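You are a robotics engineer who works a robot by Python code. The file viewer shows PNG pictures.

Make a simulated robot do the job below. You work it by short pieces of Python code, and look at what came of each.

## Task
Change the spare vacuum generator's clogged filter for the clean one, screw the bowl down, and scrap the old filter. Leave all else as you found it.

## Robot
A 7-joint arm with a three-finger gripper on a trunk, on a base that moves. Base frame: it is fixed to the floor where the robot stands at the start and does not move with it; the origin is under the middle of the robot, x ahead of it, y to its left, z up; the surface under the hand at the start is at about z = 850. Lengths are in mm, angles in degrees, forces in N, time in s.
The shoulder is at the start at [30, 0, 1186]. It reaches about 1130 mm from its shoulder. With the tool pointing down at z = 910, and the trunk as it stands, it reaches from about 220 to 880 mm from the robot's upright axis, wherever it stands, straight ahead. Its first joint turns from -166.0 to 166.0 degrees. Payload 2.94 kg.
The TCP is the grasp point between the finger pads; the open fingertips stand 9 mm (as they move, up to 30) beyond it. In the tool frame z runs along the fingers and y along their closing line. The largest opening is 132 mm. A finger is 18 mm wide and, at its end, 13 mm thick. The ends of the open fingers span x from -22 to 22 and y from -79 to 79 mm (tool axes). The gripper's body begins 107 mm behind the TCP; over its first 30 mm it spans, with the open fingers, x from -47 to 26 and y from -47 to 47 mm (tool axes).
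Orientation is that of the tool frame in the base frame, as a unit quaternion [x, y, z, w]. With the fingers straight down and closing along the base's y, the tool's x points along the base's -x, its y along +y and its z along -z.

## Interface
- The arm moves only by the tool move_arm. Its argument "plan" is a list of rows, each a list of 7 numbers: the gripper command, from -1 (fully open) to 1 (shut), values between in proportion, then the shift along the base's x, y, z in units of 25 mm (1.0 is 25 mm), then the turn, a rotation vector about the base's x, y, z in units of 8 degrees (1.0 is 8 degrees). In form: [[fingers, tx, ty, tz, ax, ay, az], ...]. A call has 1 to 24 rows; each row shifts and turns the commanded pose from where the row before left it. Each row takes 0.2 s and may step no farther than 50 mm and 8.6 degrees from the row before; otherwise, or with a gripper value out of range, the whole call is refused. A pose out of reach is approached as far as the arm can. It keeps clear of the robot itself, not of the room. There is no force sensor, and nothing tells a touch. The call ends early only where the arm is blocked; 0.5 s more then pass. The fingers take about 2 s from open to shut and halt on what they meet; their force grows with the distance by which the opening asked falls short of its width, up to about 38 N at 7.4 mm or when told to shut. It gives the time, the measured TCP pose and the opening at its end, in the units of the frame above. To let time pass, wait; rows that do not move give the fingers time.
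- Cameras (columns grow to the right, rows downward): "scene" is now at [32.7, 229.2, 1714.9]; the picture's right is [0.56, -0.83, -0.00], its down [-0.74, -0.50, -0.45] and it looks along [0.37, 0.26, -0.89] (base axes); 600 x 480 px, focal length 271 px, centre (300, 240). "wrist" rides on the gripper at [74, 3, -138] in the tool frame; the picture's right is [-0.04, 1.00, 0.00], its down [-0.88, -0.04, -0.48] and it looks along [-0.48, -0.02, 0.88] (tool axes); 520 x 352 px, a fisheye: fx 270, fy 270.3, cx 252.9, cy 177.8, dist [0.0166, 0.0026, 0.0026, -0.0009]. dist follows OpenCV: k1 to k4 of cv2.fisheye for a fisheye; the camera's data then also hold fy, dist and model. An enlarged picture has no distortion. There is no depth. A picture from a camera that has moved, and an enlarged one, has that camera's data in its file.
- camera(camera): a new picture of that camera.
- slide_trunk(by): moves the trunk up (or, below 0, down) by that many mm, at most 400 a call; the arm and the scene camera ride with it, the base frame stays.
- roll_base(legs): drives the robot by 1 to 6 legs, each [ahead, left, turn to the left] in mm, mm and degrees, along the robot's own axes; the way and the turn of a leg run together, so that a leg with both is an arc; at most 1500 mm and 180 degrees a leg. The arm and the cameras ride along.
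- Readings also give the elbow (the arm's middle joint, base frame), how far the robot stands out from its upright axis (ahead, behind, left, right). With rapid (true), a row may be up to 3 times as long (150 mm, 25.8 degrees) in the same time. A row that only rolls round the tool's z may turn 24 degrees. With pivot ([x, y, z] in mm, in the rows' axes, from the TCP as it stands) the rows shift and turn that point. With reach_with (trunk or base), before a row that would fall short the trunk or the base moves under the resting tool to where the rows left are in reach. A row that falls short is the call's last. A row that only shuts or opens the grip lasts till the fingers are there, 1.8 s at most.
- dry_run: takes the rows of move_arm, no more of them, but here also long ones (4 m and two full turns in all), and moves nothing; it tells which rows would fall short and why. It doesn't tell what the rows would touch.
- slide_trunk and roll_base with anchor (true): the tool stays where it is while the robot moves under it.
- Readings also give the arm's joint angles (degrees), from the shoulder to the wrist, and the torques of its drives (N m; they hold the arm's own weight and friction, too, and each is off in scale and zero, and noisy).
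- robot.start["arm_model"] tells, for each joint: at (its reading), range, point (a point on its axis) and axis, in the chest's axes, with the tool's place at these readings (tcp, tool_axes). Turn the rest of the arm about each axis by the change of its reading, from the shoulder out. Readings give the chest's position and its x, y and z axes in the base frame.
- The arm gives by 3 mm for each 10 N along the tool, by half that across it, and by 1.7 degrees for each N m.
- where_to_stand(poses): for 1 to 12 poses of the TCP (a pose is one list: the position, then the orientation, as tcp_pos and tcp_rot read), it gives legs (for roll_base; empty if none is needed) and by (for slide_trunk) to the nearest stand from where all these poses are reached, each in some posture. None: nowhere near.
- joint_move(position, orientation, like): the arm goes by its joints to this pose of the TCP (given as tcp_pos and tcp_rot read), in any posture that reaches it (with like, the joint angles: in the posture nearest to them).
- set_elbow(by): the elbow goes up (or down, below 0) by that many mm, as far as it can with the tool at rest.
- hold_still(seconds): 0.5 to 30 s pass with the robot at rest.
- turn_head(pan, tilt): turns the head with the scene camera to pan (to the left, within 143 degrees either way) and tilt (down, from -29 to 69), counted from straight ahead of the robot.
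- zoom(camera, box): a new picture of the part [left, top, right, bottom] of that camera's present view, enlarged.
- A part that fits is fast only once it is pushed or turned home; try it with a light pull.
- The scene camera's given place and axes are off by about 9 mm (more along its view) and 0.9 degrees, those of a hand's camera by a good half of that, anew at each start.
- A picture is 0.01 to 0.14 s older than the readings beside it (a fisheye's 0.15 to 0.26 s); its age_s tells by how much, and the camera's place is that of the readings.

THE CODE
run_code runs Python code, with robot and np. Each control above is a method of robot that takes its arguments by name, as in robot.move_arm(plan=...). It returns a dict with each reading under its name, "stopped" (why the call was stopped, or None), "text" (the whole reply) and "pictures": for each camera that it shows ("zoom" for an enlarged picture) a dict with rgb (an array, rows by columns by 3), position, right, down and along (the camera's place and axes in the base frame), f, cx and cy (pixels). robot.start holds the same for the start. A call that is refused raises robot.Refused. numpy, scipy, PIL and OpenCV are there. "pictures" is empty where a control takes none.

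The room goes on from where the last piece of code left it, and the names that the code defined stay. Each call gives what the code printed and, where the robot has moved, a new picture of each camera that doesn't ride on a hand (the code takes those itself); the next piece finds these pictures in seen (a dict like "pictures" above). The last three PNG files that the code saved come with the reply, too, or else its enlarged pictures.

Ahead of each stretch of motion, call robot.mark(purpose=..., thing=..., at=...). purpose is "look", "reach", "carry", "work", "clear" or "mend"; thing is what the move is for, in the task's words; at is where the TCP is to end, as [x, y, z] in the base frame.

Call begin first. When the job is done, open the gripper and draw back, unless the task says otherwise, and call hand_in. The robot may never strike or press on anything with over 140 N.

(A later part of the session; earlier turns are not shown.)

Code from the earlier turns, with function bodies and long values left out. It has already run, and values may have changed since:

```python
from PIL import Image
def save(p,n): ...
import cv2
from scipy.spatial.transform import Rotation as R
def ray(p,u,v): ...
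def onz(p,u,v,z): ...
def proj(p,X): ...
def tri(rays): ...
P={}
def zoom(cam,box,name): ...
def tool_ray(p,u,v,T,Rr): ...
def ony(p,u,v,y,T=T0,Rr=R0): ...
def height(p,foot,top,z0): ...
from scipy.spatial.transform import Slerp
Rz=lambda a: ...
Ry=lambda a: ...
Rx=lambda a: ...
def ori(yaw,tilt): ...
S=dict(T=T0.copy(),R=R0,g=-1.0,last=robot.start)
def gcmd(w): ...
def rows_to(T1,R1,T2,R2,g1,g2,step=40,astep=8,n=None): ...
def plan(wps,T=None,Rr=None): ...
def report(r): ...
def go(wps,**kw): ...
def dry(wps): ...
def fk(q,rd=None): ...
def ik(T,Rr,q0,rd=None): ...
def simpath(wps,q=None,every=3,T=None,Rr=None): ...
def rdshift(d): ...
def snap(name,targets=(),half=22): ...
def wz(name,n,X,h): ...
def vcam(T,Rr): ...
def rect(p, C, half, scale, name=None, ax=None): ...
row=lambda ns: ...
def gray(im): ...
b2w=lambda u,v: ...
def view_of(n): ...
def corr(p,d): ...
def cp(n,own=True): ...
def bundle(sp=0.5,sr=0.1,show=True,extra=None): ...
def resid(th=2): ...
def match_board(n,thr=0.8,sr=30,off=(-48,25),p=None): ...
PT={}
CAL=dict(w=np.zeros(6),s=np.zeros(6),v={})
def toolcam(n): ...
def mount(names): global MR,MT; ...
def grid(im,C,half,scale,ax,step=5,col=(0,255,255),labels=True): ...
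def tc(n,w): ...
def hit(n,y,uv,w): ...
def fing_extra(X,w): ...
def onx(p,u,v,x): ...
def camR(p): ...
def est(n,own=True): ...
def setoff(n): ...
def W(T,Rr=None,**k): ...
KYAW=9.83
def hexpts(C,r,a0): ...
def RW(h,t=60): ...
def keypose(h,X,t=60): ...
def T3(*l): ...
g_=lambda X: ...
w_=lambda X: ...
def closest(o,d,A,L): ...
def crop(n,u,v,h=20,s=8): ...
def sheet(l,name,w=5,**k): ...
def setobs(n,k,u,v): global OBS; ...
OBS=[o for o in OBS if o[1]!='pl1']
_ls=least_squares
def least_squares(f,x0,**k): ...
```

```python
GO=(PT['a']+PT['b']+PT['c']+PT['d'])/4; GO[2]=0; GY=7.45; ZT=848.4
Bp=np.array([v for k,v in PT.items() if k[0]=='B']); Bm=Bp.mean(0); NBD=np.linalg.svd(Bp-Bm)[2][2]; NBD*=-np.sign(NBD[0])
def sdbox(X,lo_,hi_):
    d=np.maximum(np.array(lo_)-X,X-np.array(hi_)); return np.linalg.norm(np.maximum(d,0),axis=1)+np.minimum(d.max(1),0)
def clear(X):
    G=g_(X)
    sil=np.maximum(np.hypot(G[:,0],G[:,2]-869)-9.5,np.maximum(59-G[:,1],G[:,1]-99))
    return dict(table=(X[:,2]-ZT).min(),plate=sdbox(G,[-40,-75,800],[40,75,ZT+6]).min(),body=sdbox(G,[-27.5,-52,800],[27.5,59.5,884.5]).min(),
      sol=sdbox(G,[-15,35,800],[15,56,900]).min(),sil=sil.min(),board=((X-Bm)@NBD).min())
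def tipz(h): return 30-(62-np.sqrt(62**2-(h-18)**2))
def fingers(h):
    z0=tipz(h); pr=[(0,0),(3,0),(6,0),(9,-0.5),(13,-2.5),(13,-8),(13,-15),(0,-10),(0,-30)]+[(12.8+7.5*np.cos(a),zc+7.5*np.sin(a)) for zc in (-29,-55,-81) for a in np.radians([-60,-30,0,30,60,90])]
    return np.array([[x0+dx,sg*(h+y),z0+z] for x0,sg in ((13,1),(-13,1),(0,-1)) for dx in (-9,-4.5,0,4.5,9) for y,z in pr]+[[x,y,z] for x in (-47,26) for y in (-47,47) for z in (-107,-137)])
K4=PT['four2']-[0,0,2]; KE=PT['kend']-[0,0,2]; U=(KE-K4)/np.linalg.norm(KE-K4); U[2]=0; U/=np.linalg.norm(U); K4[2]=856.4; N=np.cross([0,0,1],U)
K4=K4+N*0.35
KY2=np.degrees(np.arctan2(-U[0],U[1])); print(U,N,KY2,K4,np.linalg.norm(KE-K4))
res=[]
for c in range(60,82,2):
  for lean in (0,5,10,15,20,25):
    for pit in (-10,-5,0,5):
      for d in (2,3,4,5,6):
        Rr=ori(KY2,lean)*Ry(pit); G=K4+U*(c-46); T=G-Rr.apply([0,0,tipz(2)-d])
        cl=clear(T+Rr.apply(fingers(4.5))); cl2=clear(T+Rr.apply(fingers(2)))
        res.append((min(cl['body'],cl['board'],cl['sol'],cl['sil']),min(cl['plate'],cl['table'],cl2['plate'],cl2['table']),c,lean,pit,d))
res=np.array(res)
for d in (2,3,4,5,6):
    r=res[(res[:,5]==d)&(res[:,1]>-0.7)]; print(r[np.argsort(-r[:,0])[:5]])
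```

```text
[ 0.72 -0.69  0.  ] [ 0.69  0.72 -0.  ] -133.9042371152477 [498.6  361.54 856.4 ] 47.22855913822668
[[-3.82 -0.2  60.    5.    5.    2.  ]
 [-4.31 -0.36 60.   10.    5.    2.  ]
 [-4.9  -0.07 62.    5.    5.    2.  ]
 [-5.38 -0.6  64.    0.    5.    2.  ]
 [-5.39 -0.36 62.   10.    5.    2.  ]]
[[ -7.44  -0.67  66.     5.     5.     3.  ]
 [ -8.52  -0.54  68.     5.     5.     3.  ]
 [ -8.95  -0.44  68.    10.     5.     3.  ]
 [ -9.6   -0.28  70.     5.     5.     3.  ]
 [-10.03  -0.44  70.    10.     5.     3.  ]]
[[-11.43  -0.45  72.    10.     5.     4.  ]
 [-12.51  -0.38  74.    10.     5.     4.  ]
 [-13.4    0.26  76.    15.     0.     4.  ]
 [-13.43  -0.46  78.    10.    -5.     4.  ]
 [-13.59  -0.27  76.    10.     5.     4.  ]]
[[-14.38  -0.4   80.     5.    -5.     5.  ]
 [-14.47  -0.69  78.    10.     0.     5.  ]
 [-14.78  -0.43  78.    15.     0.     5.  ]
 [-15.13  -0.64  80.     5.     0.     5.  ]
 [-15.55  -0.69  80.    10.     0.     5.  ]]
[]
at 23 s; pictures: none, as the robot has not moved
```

```python
from scipy.optimize import differential_evolution
def pose2(x):
    c,lean,pit,d,dy,dn=x
    Rr=ori(KY2+dy,lean)*Ry(pit); G=K4+U*(c-46)+N*dn; return G-Rr.apply([0,0,tipz(2)-d]),Rr
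def score(x,h=4.0,show=False,dmin=2.0):
    T,Rr=pose2(x); cl=clear(T+Rr.apply(fingers(h))); cl2=clear(T+Rr.apply(fingers(2)))
    A=Rr.inv().apply(K4-T); D=Rr.inv().apply(U); at=lambda xx:A+D*(xx-A[0])/D[0]
    dep=max(min(tipz(2)-at(xx)[2] for xx in pr) for pr in ((4,9),(-4,-9)))
    lat=h-2.3-max(abs(at(xx)[1]) for xx in (-22,22) if tipz(h)-at(xx)[2]>-2) if any(tipz(h)-at(xx)[2]>-2 for xx in (-22,22)) else 0
    hard=min(cl['body'],cl['board'],cl['sol'],cl['sil']); soft=min(cl['plate'],cl['table'],cl2['plate'],cl2['table'])
    if show: print(np.array(x),{k:round(v,1) for k,v in cl.items()},'dep',dep,'lat',lat)
    return -hard+5*max(0,-soft)+5*max(0,dmin-dep)+5*max(0,0.5-lat)
for dm in (2,3):
    r=differential_evolution(lambda x:score(x,dmin=dm),[(25,90),(-30,45),(-20,45),(-4,8),(-12,12),(-2,2)],seed=1,maxiter=60,popsize=12,polish=False); score(r.x,show=True)
```

```text
[32.18 14.52 -8.09  1.79  7.9   1.97] {'table': np.float64(0.0), 'plate': np.float64(0.2), 'body': np.float64(1.3), 'sol': np.float64(8.5), 'sil': np.float64(1.2), 'board': np.float64(10.6)} dep 1.997892394262685 lat 0.6340466544895089
[ 80.64 -16.73 -19.82   1.04   1.55   1.82] {'table': np.float64(0.4), 'plate': np.float64(0.0), 'body': np.float64(-5.0), 'sol': np.float64(-2.2), 'sil': np.float64(20.0), 'board': np.float64(-5.0)} dep 3.0006521455279405 lat 0.5661228951588912
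at 23 s; pictures: none, as the robot has not moved
```

```python
for dm,h in ((2,4),(2,3.6),(2.5,3.6)):
    r=differential_evolution(lambda x:score(x,h=h,dmin=dm),[(22,45),(0,35),(-20,20),(-2,6),(-3,3),(-2,2)],seed=2,maxiter=80,popsize=12,polish=False,tol=1e-3); score(r.x,h=h,show=True)
    T,Rr=pose2(r.x)
    for b in (5,10,20,40): print('   ',b,{k:round(v,1) for k,v in clear(T+Rr.apply(fingers(h)-[0,0,b])).items()})
```

```text
[33.28 12.49 -9.4   1.74  2.21  1.99] {'table': np.float64(0.0), 'plate': np.float64(0.3), 'body': np.float64(1.0), 'sol': np.float64(7.2), 'sil': np.float64(1.0), 'board': np.float64(10.9)} dep 1.9991319910055942 lat 0.5952753724119828
    5 {'table': np.float64(4.8), 'plate': np.float64(4.9), 'body': np.float64(2.3), 'sol': np.float64(8.5), 'sil': np.float64(0.7), 'board': np.float64(13.1)}
    10 {'table': np.float64(9.6), 'plate': np.float64(9.8), 'body': np.float64(3.6), 'sol': np.float64(9.9), 'sil': np.float64(0.7), 'board': np.float64(15.2)}
    20 {'table': np.float64(19.3), 'plate': np.float64(19.8), 'body': np.float64(6.2), 'sol': np.float64(12.5), 'sil': np.float64(4.6), 'board': np.float64(19.6)}
    40 {'table': np.float64(38.5), 'plate': np.float64(39.8), 'body': np.float64(18.8), 'sol': np.float64(17.4), 'sil': np.float64(17.3), 'board': np.float64(28.3)}
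[32.93 14.08 -8.92  1.79  2.95  1.9 ] {'table': np.float64(0.0), 'plate': np.float64(0.3), 'body': np.float64(1.5), 'sol': np.float64(8.3), 'sil': np.float64(1.5), 'board': np.float64(11.1)} dep 1.9991156806512187 lat 0.5614659579102901
    5 {'table': np.float64(4.8), 'plate': np.float64(4.8), 'body': np.float64(2.8), 'sol': np.float64(9.7), 'sil': np.float64(1.1), 'board': np.float64(13.1)}
    10 {'table': np.float64(9.6), 'plate': np.float64(9.7), 'body': np.float64(4.2), 'sol': np.float64(11.0), 'sil': np.float64(1.0), 'board': np.float64(15.2)}
    20 {'table': np.float64(19.2), 'plate': np.float64(19.7), 'body': np.float64(7.0), 'sol': np.float64(13.6), 'sil': np.float64(5.3), 'board': np.float64(19.3)}
    40 {'table': np.float64(38.3), 'plate': np.float64(39.7), 'body': np.float64(19.5), 'sol': np.float64(18.9), 'sil': np.float64(17.3), 'board': np.float64(27.6)}
[ 33.55  10.22 -10.15   2.1    2.99   1.98] {'table': np.float64(0.0), 'plate': np.float64(0.2), 'body': np.float64(0.8), 'sol': np.float64(6.5), 'sil': np.float64(0.8), 'board': np.float64(11.3)} dep 2.5010368486315855 lat 0.4996486499030417
    5 {'table': np.float64(4.8), 'plate': np.float64(4.9), 'body': np.float64(2.0), 'sol': np.float64(7.6), 'sil': np.float64(0.8), 'board': np.float64(13.7)}
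    10 {'table': np.float64(9.7), 'plate': np.float64(9.9), 'body': np.float64(3.2), 'sol': np.float64(8.8), 'sil': np.float64(0.8), 'board': np.float64(16.1)}
    20 {'table': np.float64(19.4), 'plate': np.float64(19.9), 'body': np.float64(5.7), 'sol': np.float64(11.7), 'sil': np.float64(3.7), 'board': np.float64(20.8)}
    40 {'table': np.float64(38.8), 'plate': np.float64(39.9), 'body': np.float64(17.9), 'sol': np.float64(16.2), 'sil': np.float64(15.9), 'board': np.float64(30.3)}
at 23 s; pictures: none, as the robot has not moved
```

```python
XG=[33,14,-9,1.8,2.0,1.6]; score(XG,h=4,show=True)
TG2,RG2=pose2(XG); print(TG2)
wp=[W(TG2-RG2.apply([0,0,22]),RG2,g=gcmd(8.2),n=5)]
rows,_,_,_=plan(wp)
for a in (0.25,0.5,0.75,1):
    T=S['T']+a*(wp[0]['T']-S['T']); Rr=Slerp([0,1],R.concatenate([S['R'],RG2]))(a); print(min(clear(T+Rr.apply(fingers(8))).items(),key=lambda x:x[1]))
go(wp)
snap('h',[('key',[488,372,858],50),('gen',[455,335,870],75),('board',(385,125),85)])
save(P['h'],'v0.png');save(P['h_key'],'v1.png');save(P['h_gen'],'v2.png')
```

```text
[33.  14.  -9.   1.8  2.   1.6] {'table': np.float64(-0.2), 'plate': np.float64(0.1), 'body': np.float64(1.0), 'sol': np.float64(7.6), 'sil': np.float64(0.9), 'board': np.float64(11.0)} dep 2.0755600163361123 lat -0.6112403857691038
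[491.47 379.08 881.41]
('sol', np.float64(9.197889858815058))
('sol', np.float64(4.6530027607301))
('body', np.float64(3.2607555566749413))
('body', np.float64(3.077268940427018))
t 24.8 stopped None tcp [493.4 384.2 903. ] err [0.04 0.06 1.61] rerr [-0.17 -0.16 -0.31] grip 7.6
   q [-44.2, 38.2, 19.1, 81.3, -12.5, 55.0, 93.5] tau [0.17, -33.48, -23.07, -8.68, -0.25, 0.6, -0.02]
at 25 s; pictures: scene, v0.png, v1.png, v2.png
```

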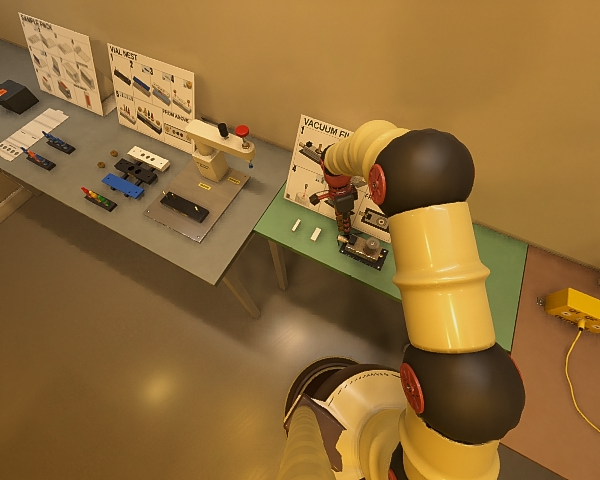

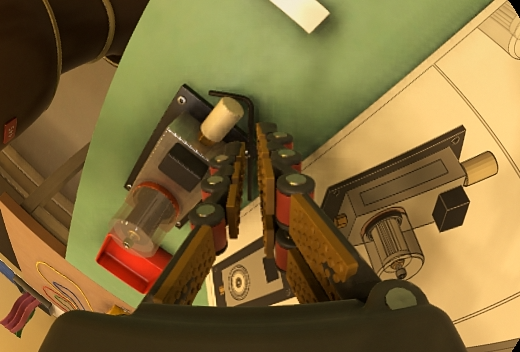

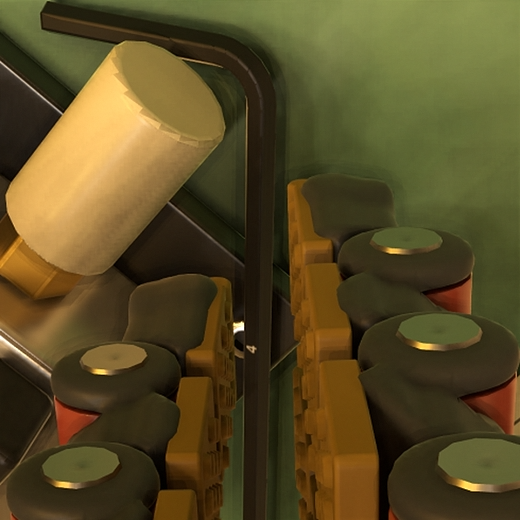

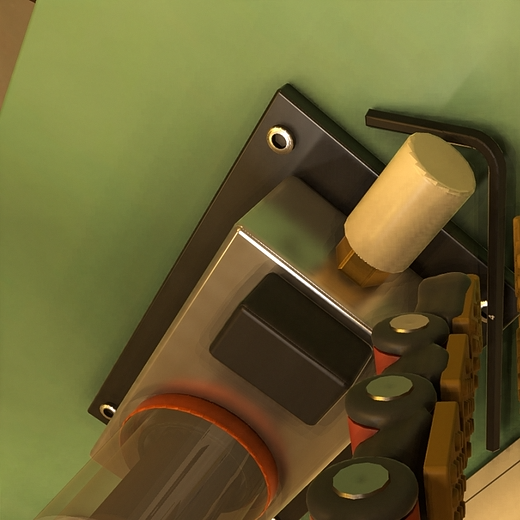

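```python
def locate(v,sp=0.9,sr=0.15):
    obs=[o for o in OBS if view_of(o[0])==v and o[1] in PT]
    def f(d):
        r=[]
        for o in obs:
            q=corr(P[o[0]],CAL['w']+d); a=(PT[o[1]]-q['position'])@q['along']; r+=list((proj(q,PT[o[1]])-o[2:4])/max(0.6,q['f']/a*(0.35 if o[1][0]=='B' else 0.2)))
        return np.r_[r,d/np.array([sp]*3+[sr]*3)]
    s=_ls(f,np.zeros(6),loss='soft_l1',f_scale=2); CAL['v'][v]=s.x; print('locate',v,len(obs),s.x,'cost',round(s.cost,1),[(o[1],(proj(cp(o[0]),PT[o[1]])-o[2:4]).round(1).tolist()) for o in obs if o[1][0]!='B'])
match_board('h_board',sr=40)
OBS+=[('h_gen','a',280.5,139),('h_gen','d',107.5,411),('h_key','four2',251,348),('h_key','ktip',44,15)]
locate('h'); setoff('h')
T,Rr=est('h'); 
for s in (10,24,33,46): print(s,Rr.inv().apply(K4+U*(s-46)-T))
print('to go',Rr.inv().apply(TG2-T))
```

```text
h_board few 5
locate h 4 [-1.15 -0.77 -0.01  0.12 -0.01 -0.09] cost 4.5 [('a', [-1.9, 0.5]), ('d', [0.2, -0.1]), ('four2', [-0.0, -0.6]), ('ktip', [1.5, -0.3])]
est [493.02 384.32 903.76] off [-0.35  0.18  2.37] roff [-0.07 -0.17 -0.21]
10 [24.3  -0.16 45.52]
24 [10.51 -0.64 47.9 ]
33 [ 1.65 -0.95 49.43]
46 [-11.15  -1.4   51.64]
to go [ 1.38  0.61 22.96]
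at 25 s; pictures: none, as the robot has not moved
```

```python
go([W(TG2+[0,0,0.3],RG2,n=4)])
snap('i',[('key',[486,374,857],45),('gen',[455,335,870],80)])
save(P['i_key'],'v1.png');save(P['i_gen'],'v2.png')
```

```text
t 26.0 stopped None tcp [490.6 379.8 882.7] err [-1.22  0.9   3.36] rerr [ 0.07  0.06 -0.24] grip 7.7
   q [-43.9, 39.4, 20.0, 81.2, -12.3, 53.0, 93.2] tau [-1.24, -31.44, -20.77, -7.66, 0.0, 0.27, 0.0]
at 26 s; pictures: scene, i_gen.png, v1.png, v2.png
```

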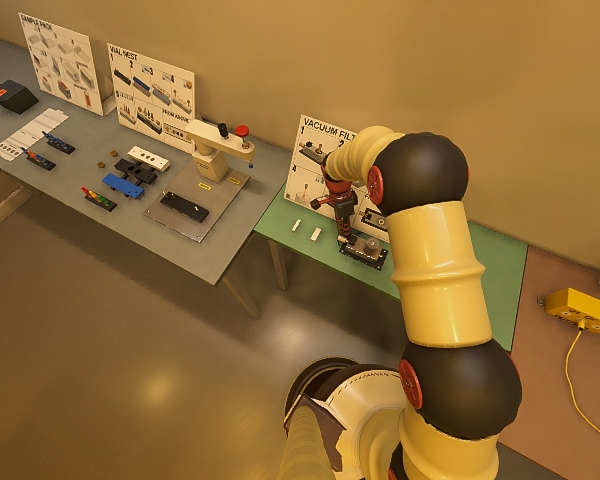

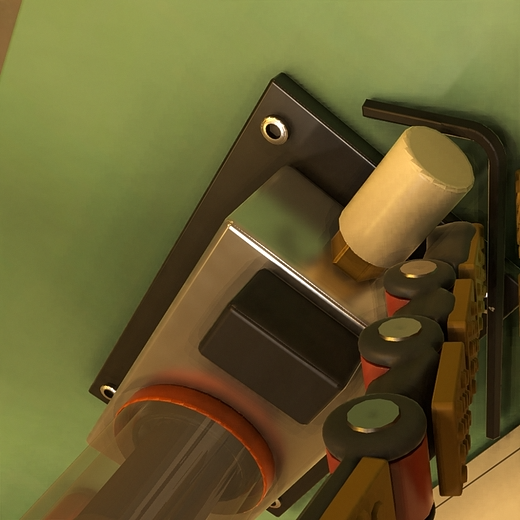

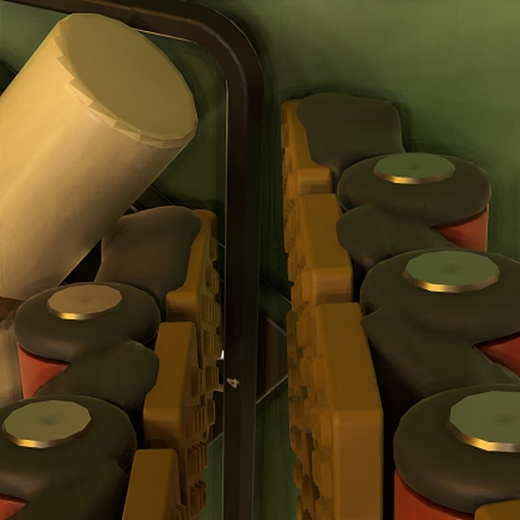

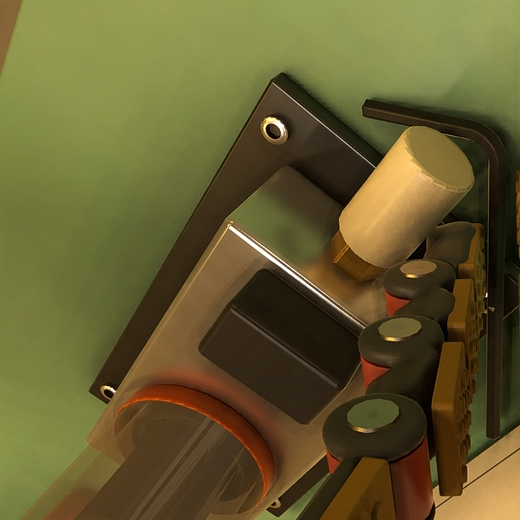

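```python
OBS+=[('i_gen','a',274.5,129),('i_gen','d',109,392),('i_key','four2',233,383),('i_gen','ktip',364,107),('i_gen','kend',493,436)]
wz('i','board',(395,150),100); match_board('i_board',sr=45,off=(-50,20))
locate('i'); setoff('i')
T,Rr=est('i'); 
for s in (10,24,33,46): print(s,Rr.inv().apply(K4+U*(s-46)-T))
print('to go',Rr.inv().apply(TG2-T), clear(T+Rr.apply(fingers(3.9))))
```

```text
i_board few 5
locate i 5 [ 0.06 -1.11 -0.75 -0.03  0.11  0.03] cost 7.7 [('a', [-0.6, 0.1]), ('d', [0.4, 0.1]), ('four2', [-0.6, -3.5]), ('ktip', [1.0, -0.6]), ('kend', [-0.4, 1.9])]
est [490.66 380.45 882.47] off [-1.16  1.55  3.13] roff [ 0.12  0.06 -0.2 ]
10 [21.35 -0.95 24.16]
24 [ 7.54 -1.44 26.4 ]
33 [-1.34 -1.76 27.83]
46 [-14.17  -2.22  29.91]
to go [-1.33 -0.21  1.36] {'table': np.float64(0.9861950593253823), 'plate': np.float64(1.1579266011298877), 'body': np.float64(2.6479306180657147), 'sol': np.float64(8.362749750206266), 'sil': np.float64(0.09897882658288637), 'board': np.float64(12.163774864580951)}
at 26 s; pictures: i_board.png
```

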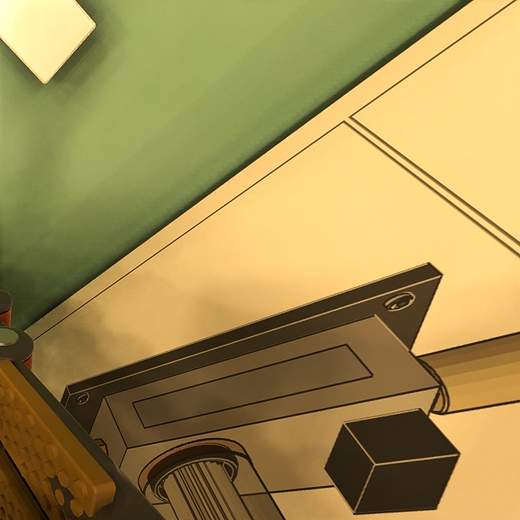

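```python
go([dict(T=S['T']+Rr.apply([-1.0,-0.2,2.0]),n=2),dict(g=gcmd(1.6),n=1)])
snap('j',[('key',[486,374,857],45),('gen',[455,335,870],80)])
save(P['j_key'],'v1.png');save(P['j_gen'],'v2.png')
```

```text
t 27.4 stopped None tcp [492.5 378.5 881.5] err [0.15 0.94 3.88] rerr [ 0.02 -0.03 -0.11] grip 4.4
   q [-43.7, 39.5, 20.0, 81.1, -12.5, 53.0, 93.2] tau [1.36, -29.72, -20.0, -7.69, -0.77, 0.42, 0.01]
at 27 s; pictures: scene, j_gen.png, v1.png, v2.png
```

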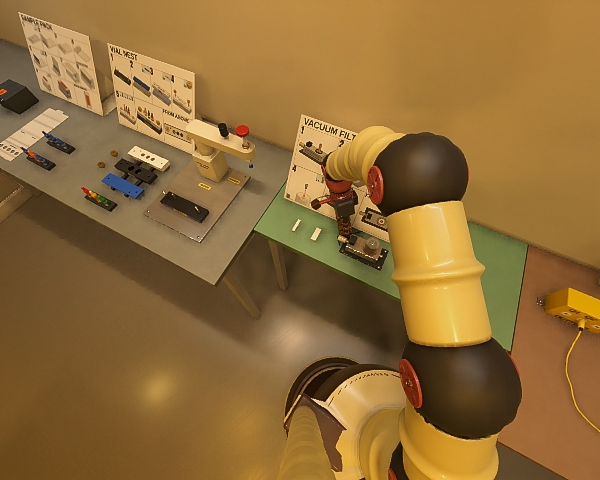

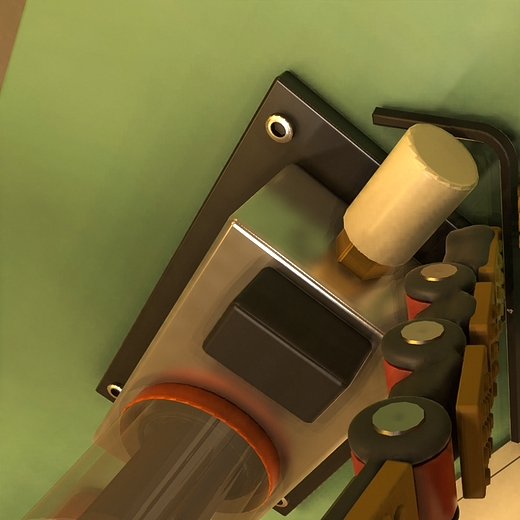

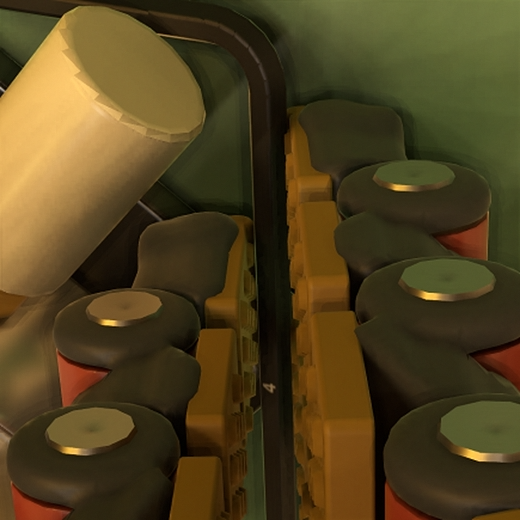

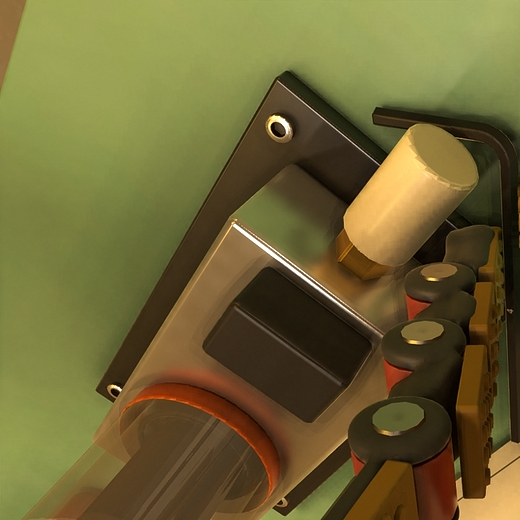

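```python
robot.mark(purpose='mend',thing='hex key',at=[488,411,883])
T=S['T']+[0,0,2.8]
go([dict(T=T,n=1),dict(T=T+Rz(GY).apply([-1,32,0.5]),n=5)])
snap('k',[('key',(250,135),45),('all',(235,135),80)])
save(P['k_key'],'v1.png');save(P['k_all'],'v2.png')
```

```text
t 29.1 stopped None tcp [488.3 408.5 881.9] err [ 1.09 -0.66  0.98] rerr [-0.09  0.02 -0.01] grip 4.4
   q [-45.9, 41.6, 18.9, 78.1, -11.6, 55.2, 94.3] tau [-0.42, -35.17, -23.15, -8.24, -0.21, 0.47, -0.05]
at 29 s; pictures: scene, k_all.png, v1.png, v2.png
```

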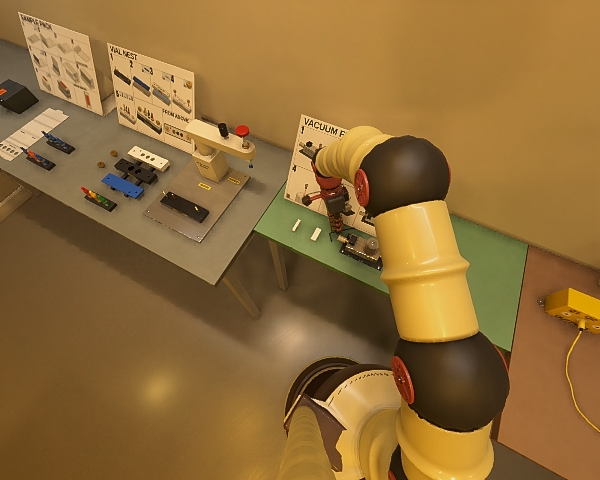

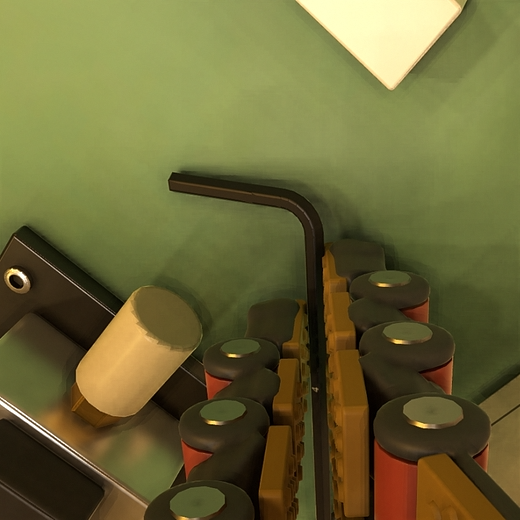

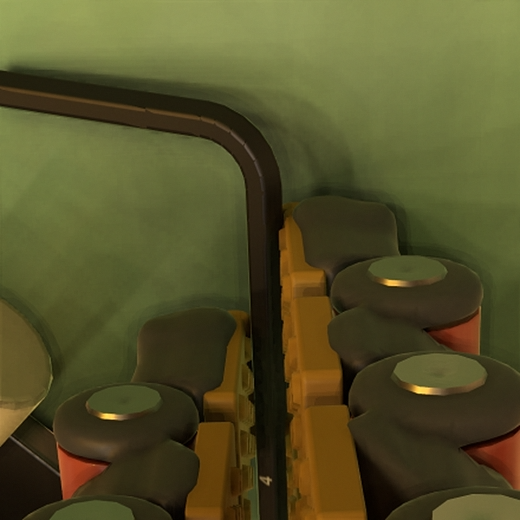

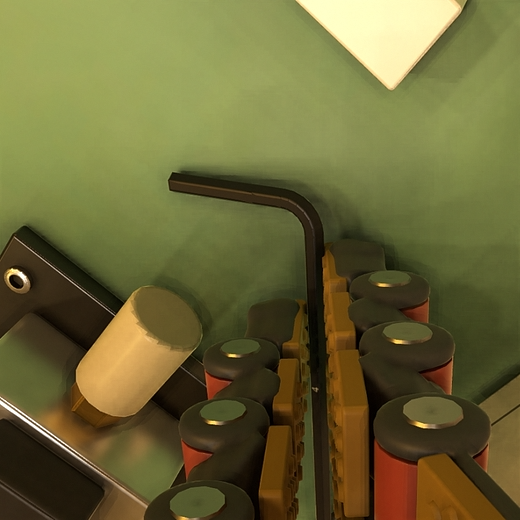

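```python
def tv(n,C=(25,-10,28),half=45,scale=9):
    return rect(toolcam(n),C,half,scale,ax=(np.array([0,1.,0]),np.array([-1.,0,0])))
def gam(im,g=0.6): return (255*(im/255.)**g).astype(np.uint8)
def ontz(n,u,v,z): return onz(toolcam(n),u,v,z)
print(ontz('j_key',269,387,28),ontz('k_key',265,481,28)); print(ontz('j_gen',374,115,40),ontz('k_all',170,181,40))
Image.fromarray(gam(np.hstack([tv('j_key'),tv('k_key')]))).save('v0.png')
```

```text
[-14.98  -1.05  28.  ] [-15.22  -1.05  28.  ]
[ 32.89 -32.1   40.  ] [ 32.82 -32.15  40.  ]
at 29 s; pictures: v0.png
```

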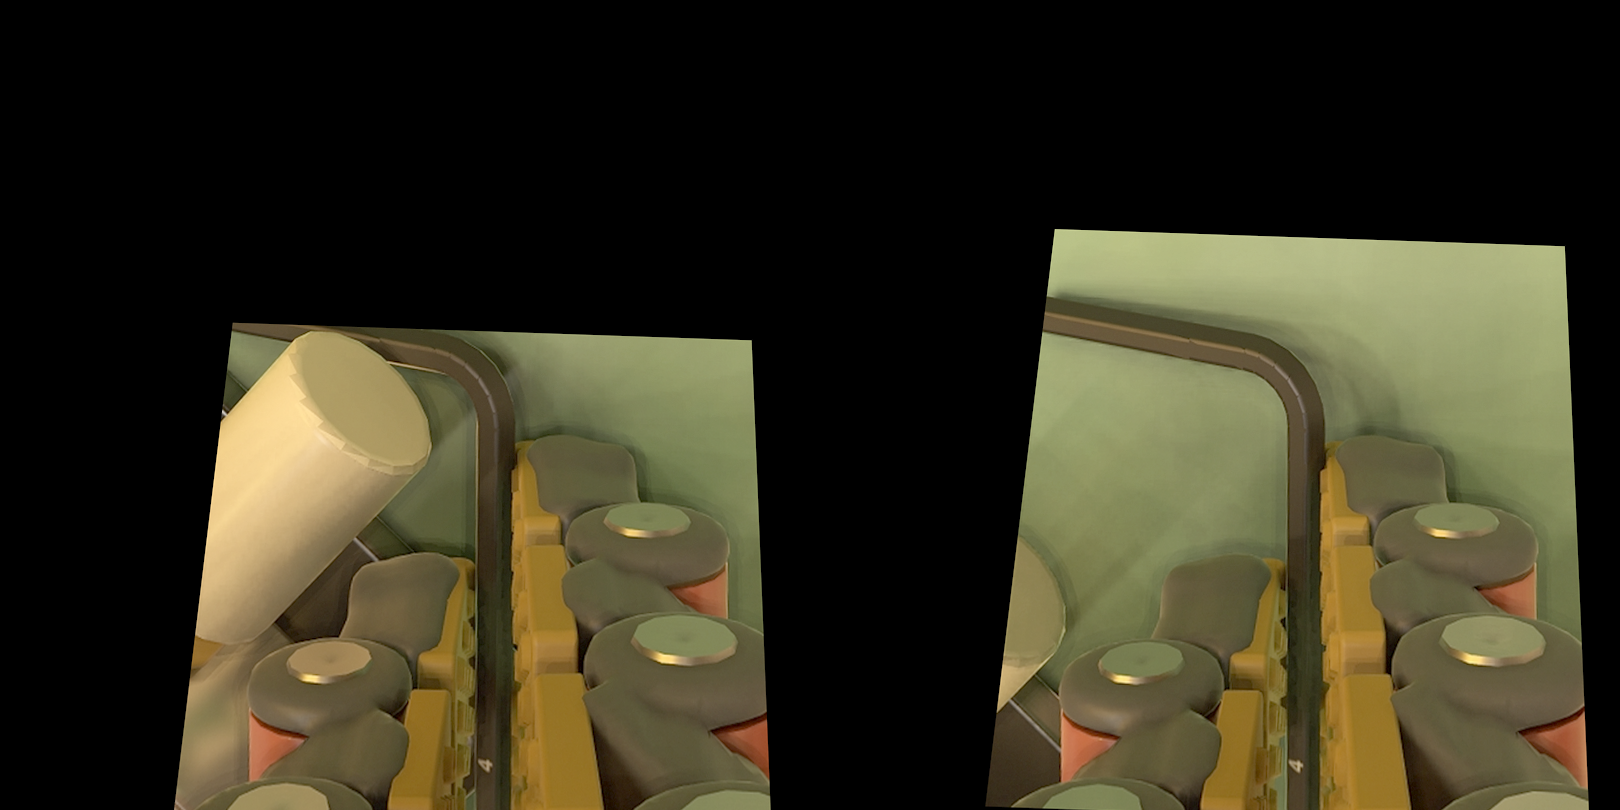

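```python
# key in the hand: long arm line and short arm
Ti,Ri=est('i'); Ut=Ri.inv().apply(U); Ut[1]=0; Ut/=np.linalg.norm(Ut)
k4t=ontz('k_key',265,481,26.3)+[0,0,2]; k4t[1]=0
Kct=k4t-46*Ut; print('corner in tool',Kct,Ut)
o,d=ray(toolcam('k_all'),170,181); tipt=o+d*((Kct-o)@Ut)/(d@Ut); print('tip',tipt,np.linalg.norm(tipt-Kct),closest(o,d,Kct,33.7))
Sdir=R.from_quat(S['last']['tcp_rot']).inv().apply(PT['ktip']-[0,0,0]-(K4-46*U)); Sdir-=Ut*(Sdir@Ut); Sdir/=np.linalg.norm(Sdir); print(Sdir)
keypts=np.array([Kct+Ut*s for s in range(0,93,10)]+[Kct+Ut*92.5]+[Kct+Sdir*s for s in (15,33.7)])
KC=np.array([414.4,460.9,864.8]); uu=Rz(KYAW).apply([0,1,0]); ss=Rz(KYAW).apply([1,0,0])
Rp=R.align_vectors([uu,ss],[Ut,Sdir])[0]; Tp=KC-Rp.apply(Kct); print(Tp)
S['off']=np.array([0,1.,1.2]); S['roff']=R.identity()
R1=S['R']; sl=Slerp([0,1],R.concatenate([R1,Rp]))
wp=[dict(T=S['T']+[-8,6,22],n=2),dict(T=[452,440,908],R=sl(0.2)),W(Tp+[0,0,12],Rp)]
rows,_,_,_=plan(wp); T=S['T'].copy(); Rr=S['R']
for row in rows:
    T=T+25*np.array(row[1:4]); Rr=R.from_rotvec(8*np.array(row[4:7]),degrees=True)*Rr
    X=T+Rr.apply(np.vstack([keypts,fingers(2)])); c=clear(X); print(T.round(),min(c.items(),key=lambda x:x[1]),round(X[:,2].min(),1))
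```

```text
corner in tool [31.05  0.   20.95] [-0.99  0.    0.16]
tip [ 33.56 -31.47  36.45] 35.17118437728012 (array([ 41.12, -24.48,   0.09]), array([ 34.1 , -30.98,  33.87]))
[ 0.07 -0.91  0.41]
[399.22 485.98 888.11]
[483. 412. 892.] ('sil', np.float64(3.545039609437854)) 859.7
[479. 415. 903.] ('sil', np.float64(6.82185176056791)) 870.7
[472. 421. 904.] ('sil', np.float64(9.314295309509177)) 871.8
[466. 428. 905.] ('sil', np.float64(12.992435967933119)) 872.8
[459. 434. 907.] ('sil', np.float64(19.899796973193716)) 873.9
[452. 440. 908.] ('board', np.float64(23.44359105635522)) 875.0
[448. 443. 907.] ('board', np.float64(23.04234116230576)) 874.3
[445. 446. 907.] ('board', np.float64(23.510187583472586)) 873.5
[441. 449. 906.] ('table', np.float64(24.42165376532637)) 872.8
[438. 452. 906.] ('sil', np.float64(23.596946464046745)) 872.1
[434. 455. 905.] ('sil', np.float64(21.21264978829663)) 871.5
[431. 458. 904.] ('table', np.float64(22.467477993938132)) 870.9
[427. 461. 904.] ('table', np.float64(21.87802605114723)) 870.3
[424. 464. 903.] ('table', np.float64(21.31952352136375)) 869.7
[420. 467. 903.] ('table', np.float64(20.79114870446938)) 869.2
[417. 470. 902.] ('table', np.float64(20.29155596325279)) 868.7
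[413. 473. 901.] ('table', np.float64(19.81889912476231)) 868.2
[410. 476. 901.] ('table', np.float64(19.37086358624481)) 867.8
[406. 479. 900.] ('table', np.float64(18.94470656732892)) 867.3
[403. 482. 900.] ('table', np.float64(18.537304808447743)) 866.9
[399. 485. 899.] ('table', np.float64(18.14520888599884)) 866.5
at 29 s; pictures: none, as the robot has not moved
```

```python
robot.mark(purpose='mend',thing='hex key',at=[float(x) for x in Tp])
go(wp)
snap('l',[('key',(250,120),55),('board',(105,130),100)])
save(P['l'],'v1.png');save(P['l_key'],'v2.png')
```

```text
t 34.0 stopped None tcp [398.9 483.5 901.5] err [-0.32 -1.48  2.59] rerr [ 0.09 -0.07 -0.09] grip 4.4
   q [-57.6, 18.1, 35.9, 99.7, -79.3, 11.6, 32.5] tau [-0.23, -26.47, -20.41, -6.53, -0.26, -0.04, 0.13]
at 34 s; pictures: scene, l_board.png, v1.png, v2.png
```

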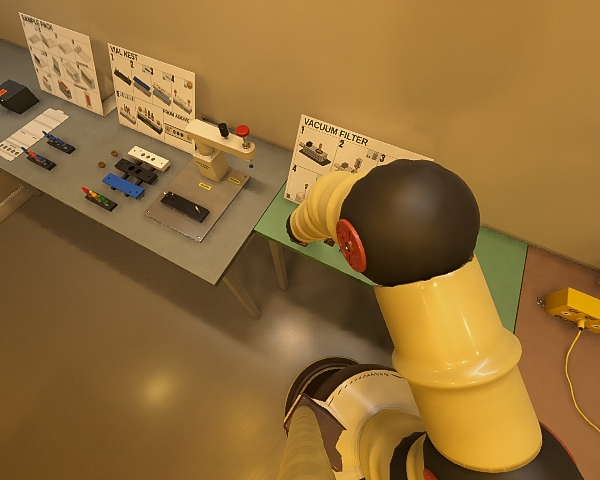

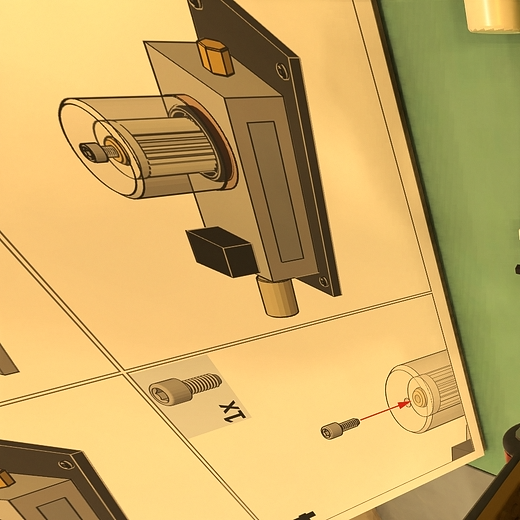

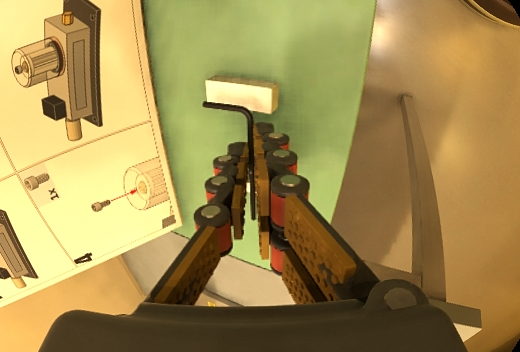

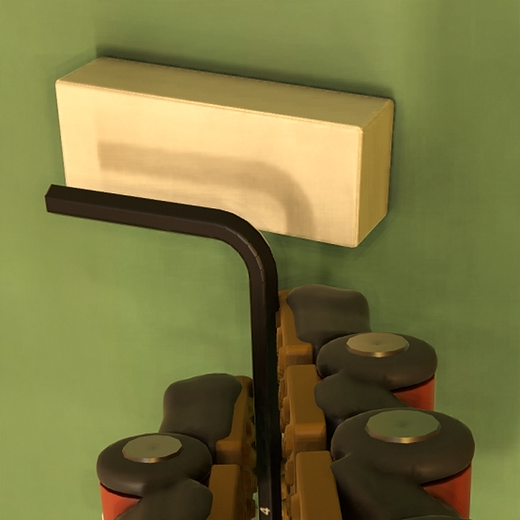

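```python
match_board('l_board',sr=40)
OBS+=[('l_key','r2',54,81),('l_key','r3',361,126),('l_key','r4',356,246),('l_key','foot',98,56)]
locate('l'); setoff('l'); print(ontz('l_key',48,198,40),ontz('l_key',265,511,28))
T,Rr=est('l'); print('corner',T+Rr.apply(Kct),'tip',T+Rr.apply(Kct+33.7*Sdir),'end',T+Rr.apply(Kct+92*Ut))
go([W(Tp+[0,-0.5,-0.3],Rp,n=3),dict(g=gcmd(10),n=1)])
snap('m',[('key',(245,120),55),('board',(105,130),100)])
save(P['m'],'v1.png');save(P['m_key'],'v2.png')
```

```text
l_board 32 27 [-45.89  19.23]
locate l 31 [ 0.08  0.53 -1.14 -0.38 -0.07 -0.  ] cost 20.1 [('r2', [-0.2, -3.5]), ('r3', [-0.5, 4.2]), ('r4', [-3.3, -0.5]), ('foot', [-2.5, 0.2])]
est [398.96 483.69 901.12] off [-0.26 -1.29  2.21] roff [ 0.46 -0.02  0.11]
[ 32.75 -32.    40.  ] [-15.18  -0.97  28.  ]
corner [414.19 458.83 877.61] tip [447.39 464.65 877.67] end [398.31 549.45 878.33]
t 36.1 stopped None tcp [399.5 484.7 886.6] err [ 0.02 -2.07  1.  ] rerr [0.21 0.01 0.06] grip 9.9
   q [-57.9, 18.4, 38.6, 97.5, -80.8, 11.9, 34.2] tau [-1.06, -27.23, -20.37, -7.94, -0.35, 0.19, 0.05]
at 36 s; pictures: scene, m_board.png, v1.png, v2.png
```

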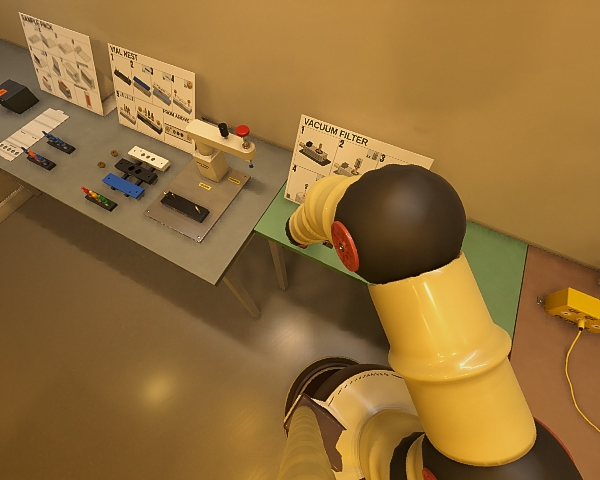

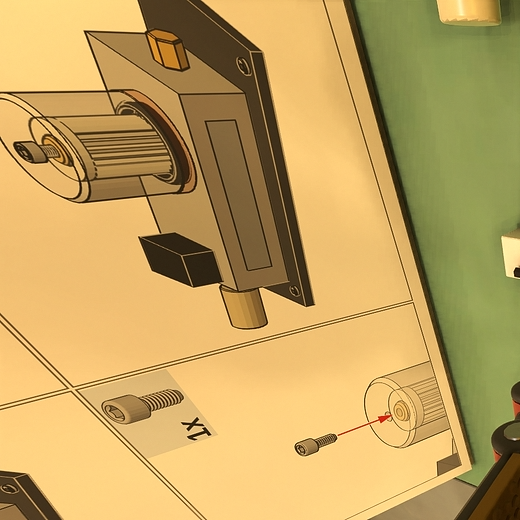

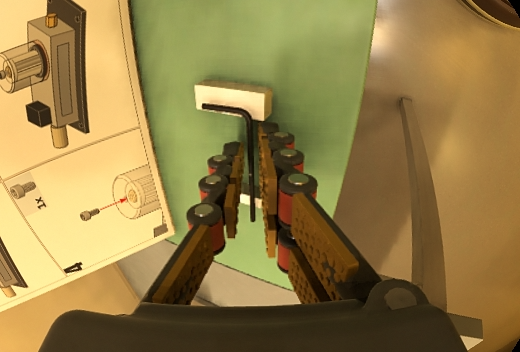

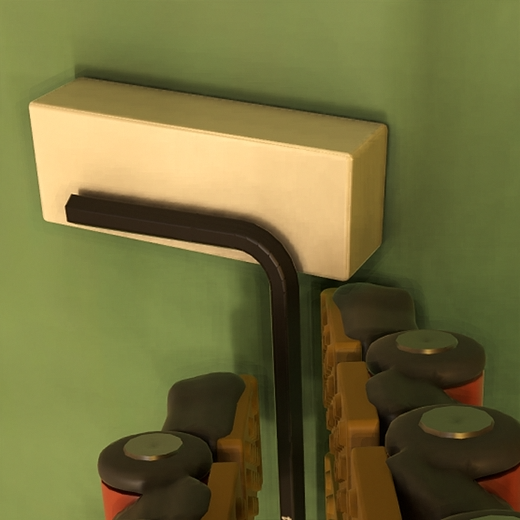

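```python
match_board('m_board',sr=40)
OBS+=[('m_key','r2',28.5,103),('m_key','r3',352,155),('m_key','r4',347,281),('m_key','r1',42,221),('m_key','foot',76,77)]
locate('m'); setoff('m')
k=cp('m_key'); a=onz(k,282,330,865.8); b=onz(k,292,510,865.8); t=onz(k,66,210,866.8); print(a,b,t)
uu=(b-a)/np.linalg.norm(b-a); KYAW=np.degrees(np.arctan2(-uu[0],uu[1])); KC=a+uu*((t-a)@uu); KC[2]=864.8; print(KYAW,KC,np.linalg.norm((t-KC)[:2]))
RG=ori(KYAW,30); GP=KC+uu*41; TG=GP-RG.apply([0,0,tipz(2.2)-9.8]); print(TG,clear(TG+RG.apply(fingers(5)))['table'])
T,Rr=est('m'); k0=Rr.inv().apply(GP-T); k1=RG.inv().apply(GP-TG); sl=Slerp([0,1],R.concatenate([Rr,RG])); print(k0,k1)
wp=[W(GP-sl(a).apply(k0+(k1-k0)*a),sl(a),n=1) for a in (0.2,0.4,0.6,0.8,1)]
robot.mark(purpose='mend',thing='hex key',at=[float(x) for x in TG])
go(wp+[dict(n=1),dict(g=gcmd(1.2),n=1)])
snap('n',[('key',(245,120),55),('board',(105,130),100),('tip',(220,100),30)])
save(P['n_tip'],'v1.png');save(P['n_key'],'v2.png')
```

```text
m_board 27 24 [-50.98  16.49]
locate m 29 [-2.24 -1.26  0.99 -0.26  0.06  0.02] cost 17.6 [('r2', [-0.6, -3.0]), ('r3', [-1.3, 3.5]), ('r4', [-2.6, -1.0]), ('r1', [0.0, -0.5]), ('foot', [-1.8, 0.3])]
est [399.54 485.3  886.39] off [ 0.06 -1.46  0.79] roff [ 0.28 -0.02  0.24]
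[412.13 473.23 865.8 ] [406.3  504.22 865.8 ] [447.34 465.54 866.8 ]
10.643227166355565 [414.72 459.42 864.8 ] 33.186819644934495
[398.23 498.03 880.52] 0.4988196308775059
[-8.97 -0.12 25.52] [ 0.    0.   18.15]
t 38.5 stopped None tcp [397.  499.  882.7] err [-1.17 -0.5   2.97] rerr [-0.28  0.14 -0.22] grip 4.0
   q [-63.7, 25.0, 33.4, 95.4, -74.1, 24.8, 32.0] tau [-0.39, -28.76, -20.61, -7.24, -0.53, 0.49, 0.05]
at 39 s; pictures: scene, n_tip.png, v1.png, v2.png
```

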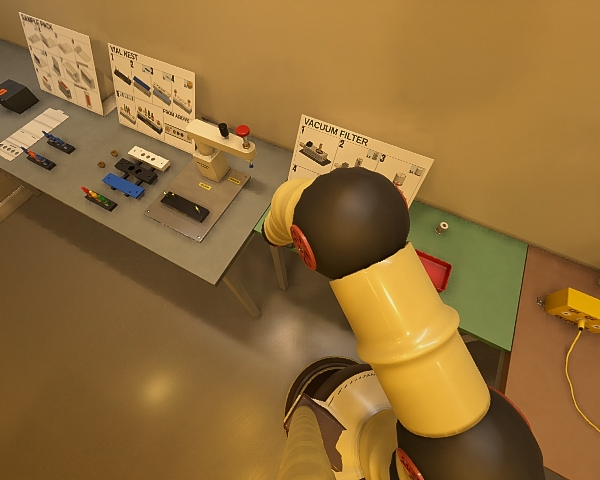

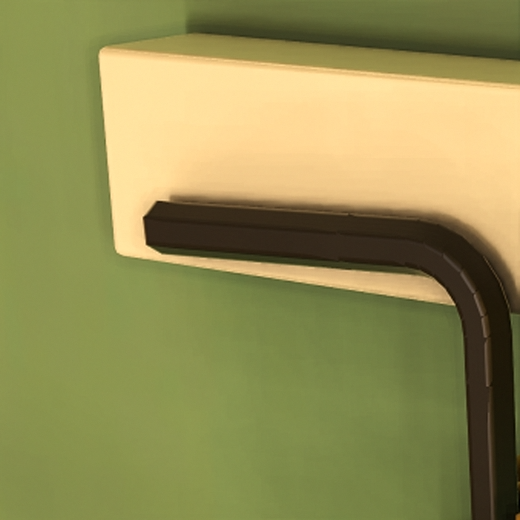

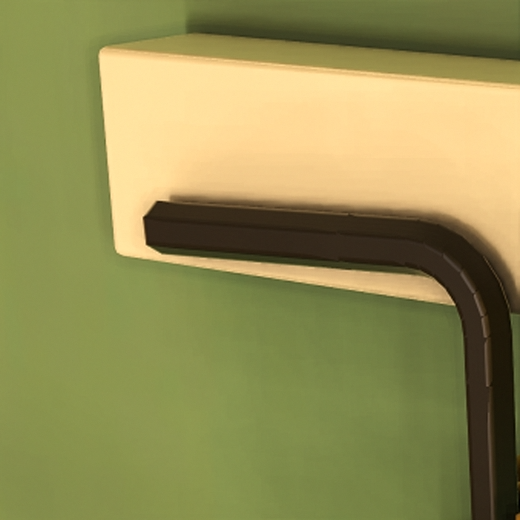

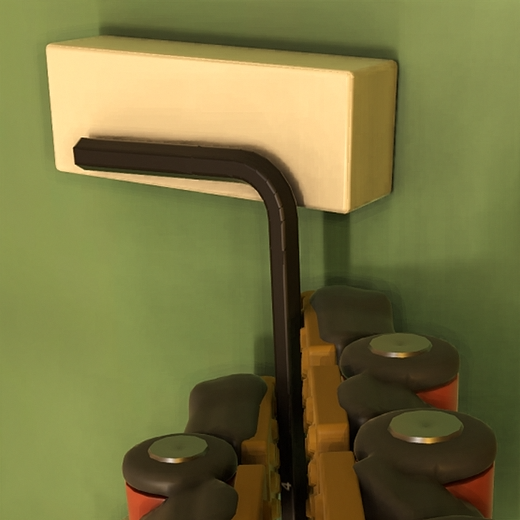

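```python
from scipy.ndimage import map_coordinates, gaussian_filter
match_board('n_board',sr=40)
OBS+=[('n_tip','r2',98,48),('n_key','r3',352,73),('n_key','r4',347,213),('n_tip','r1',114,254),('n_tip','foot',187,33)]
bundle(extra=fing_extra,show=False); setoff('n'); print({k:PT[k] for k in('four','kt1','kt2','scr','r1','r2','r3','r4','foot')})
def projs(p,X):
    d=np.atleast_2d(X)-p['position']; a=d@p['along']; return np.c_[p['cx']+p['f']*(d@p['right'])/a,p['cy']+p['f']*(d@p['down'])/a]
# key frame: origin at the corner, x along the short arm, y along the long arm, z = flat normal
def key_edges(p,Tk,Rk,AF=4.0,LS=33.4,smin=12,smax=None,lmax=20):
    r=AF/np.sqrt(3); hx=[(r*np.cos(a),r*np.sin(a)) for a in np.radians(np.arange(0,360,60))]; E=[]
    cam=Rk.inv().apply(p['position']-Tk)
    smax=LS-1.5 if smax is None else smax
    for arm in (0,1):
        c2=np.array([cam[1],cam[2]]) if arm==0 else np.array([cam[0],cam[2]])
        ang=[np.arctan2(np.cross(-c2,np.array(h)-c2),-c2@(np.array(h)-c2)) for h in hx]
        for i in (np.argmin(ang),np.argmax(ang)):
            a,b=hx[i]
            if arm==0: E+=[((s,a,b),(1,0,0),(0,a,b)) for s in np.linspace(smin,smax,12)]
            else: E+=[((a,s,b),(0,1,0),(a,0,b)) for s in np.linspace(9,lmax,8)]
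    if smax>LS-2:
      for i in range(6):
        a,b=np.array(hx[i]),np.array(hx[(i+1)%6]); m=(a+b)/2
        if (np.array([cam[1],cam[2]])-m)@m/np.linalg.norm(m)>0.35*np.linalg.norm(cam-[LS,0,0]):
            E+=[((LS,*(a+(b-a)*t)),(0,*(b-a)),(1,0,0)) for t in (.25,.4,.6,.75)]
    E=np.array(E,float); return Tk+Rk.apply(E[:,0]),Rk.apply(E[:,1]),Rk.apply(E[:,2])
def edge_meas(p,X,Tn,Out,rng=6,sign=1,sig=0.8):
    G=gaussian_filter(p['rgb'].astype(float).mean(2),sig); uv=projs(p,X); t=projs(p,X+0.1*Tn)-uv; t/=np.linalg.norm(t,axis=1)[:,None]
    nn=np.c_[t[:,1],-t[:,0]]; nn*=np.sign(((projs(p,X+0.05*Out)-uv)*nn).sum(1))[:,None]; s=np.arange(-rng,rng+.01,0.25); out=[];ok=[]
    for a,n_,t_ in zip(uv,nn,t):
        pr=np.mean([map_coordinates(G,[(a[1]+w*t_[1]+s*n_[1]),(a[0]+w*t_[0]+s*n_[0])],order=1,mode='nearest') for w in (-2,0,2)],0); g=np.gradient(pr); g=np.abs(g) if sign==0 else g*sign
        i=np.argmax(g); ok.append(0<i<len(s)-1 and g[i]>0.5 and 3<a.min() and a.max()<p['rgb'].shape[0]-4); 
        j=slice(max(i-4,0),i+5); w=np.maximum(g[j]-0.5*g[i],0); out.append(a+n_*((s[j]*w).sum()/max(w.sum(),1e-9)))
    return np.array(out),nn,np.array(ok)
def overlay(p,X,name=None,s=2,col=(0,255,255),lines=(),g=0.6,box=None):
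    im=cv2.resize(gam(p['rgb'],g),None,fx=s,fy=s,interpolation=cv2.INTER_CUBIC)
    f=lambda uv:tuple(int(round(((c+.5)*s-.5)*16)) for c in uv)
    if len(X):
        for uv in projs(p,X): cv2.circle(im,f(uv),16,col,-1,cv2.LINE_AA,4)
    for L,c in lines:
        uv=projs(p,L)
        for a,b in zip(uv,np.roll(uv,-1,0)): cv2.line(im,f(a),f(b),c,1,cv2.LINE_AA,4)
    if name: Image.fromarray(im).save(name)
    return im
def fit_flat(n,x0,z=865.0):
    p=cp(n); x=np.array(x0,float)
    mk=lambda x:key_edges(p,np.array([x[0],x[1],z]),Rz(x[2]),x[3],x[4],lmax=17)
    for rng in (9,5,3):
        m,nn,ok=edge_meas(p,*mk(x),rng=rng)
        s=_ls(lambda x:((projs(p,mk(x)[0])-m)*nn).sum(1)[ok],x,loss='soft_l1',f_scale=0.3); x=s.x
    print(n,x,'rms',np.sqrt(np.mean(s.fun**2)),ok.sum()); overlay(p,mk(x)[0],'v0.png'); return x
for n in ('c_k1','d_k1','e_k1'): fit_flat(n,[414.4,460.9,9.83,4,33.4])
xk=fit_flat('n_tip',[KC[0],KC[1],KYAW,4,33.4])
```

```text
n_board 28 25 [-45.37  15.03]
cost 140.69376263981616 1008 w [ 0.96  4.09 -1.87  0.49  0.38 -0.45] +- [0.21 0.29 0.35 0.06 0.06 0.07] 
s [-0.58  0.21 18.08  0.08 -0.96 -0.36]
   a [-0.44  0.21 -0.16 -0.06 -0.08  0.09]
   b [ 0.7   2.01  0.5   0.25  0.08 -0.04]
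   c [-0.19 -0.36 -0.44  0.11 -0.02 -0.02]
   d [ 0.53 -0.97  0.12  0.03  0.07 -0.02]
   e [-0.78 -0.65 -0.97  0.14 -0.07 -0.09]
   f [-1.75  0.29 -0.96  0.   -0.26 -0.09]
   g [-0.01 -0.51  0.48  0.01 -0.09  0.08]
   h [-0.99 -0.28  0.06  0.09 -0.05 -0.01]
   i [ 0.34 -0.54 -0.2   0.03  0.03  0.  ]
   l [ 0.37  0.66 -1.   -0.25 -0.09 -0.01]
   m [-1.8  -1.05  1.16 -0.12  0.01  0.02]
   n [-0.58  0.17 -0.57 -0.02 -0.   -0.02]
   s0 [ 0.02  0.01  0.02 -0.01 -0.01 -0.02]
   sf [-0.02 -0.01  0.01  0.01 -0.01  0.01]
   w0 [-0.36 -0.02 -0.17 -0.03  0.01  0.  ]
est [397.38 498.15 881.16] off [-0.8  -1.35  1.43] roff [-0.04  0.05 -0.14]
{'four': array([406.77, 506.  , 866.39]), 'kt1': array([447.69, 465.44, 866.68]), 'kt2': array([446.93, 467.67, 867.31]), 'scr': array([474.97, 275.53, 936.49]), 'r1': array([454.39, 470.79, 862.13]), 'r2': array([457.15, 453.48, 861.17]), 'r3': array([407.65, 446.99, 861.08]), 'r4': array([405.24, 464.39, 861.53]), 'foot': array([456.45, 453.05, 849.75])}
c_k1 [414.2  460.91   9.82   3.86  33.75] rms 0.16466560645199224 48
d_k1 [414.17 460.92   9.76   3.87  33.71] rms 0.41846292561707504 48
e_k1 [413.96 460.82   9.55   3.85  33.68] rms 0.3979159452848346 47
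Traceback (most recent call last):
  File "code55", line 52, in <module>
    xk=fit_flat('n_tip',[KC[0],KC[1],KYAW,4,33.4])
  File "code55", line 49, in fit_flat
    s=_ls(lambda x:((projs(p,mk(x)[0])-m)*nn).sum(1)[ok],x,loss='soft_l1',f_scale=0.3); x=s.x
  File "code55", line 49, in <lambda>
    s=_ls(lambda x:((projs(p,mk(x)[0])-m)*nn).sum(1)[ok],x,loss='soft_l1',f_scale=0.3); x=s.x
                     ~~~~~~~~~~~~~~~~~^~
ValueError: operands could not be broadcast together with shapes (44,2) (48,2)
at 39 s; pictures: v0.png
```

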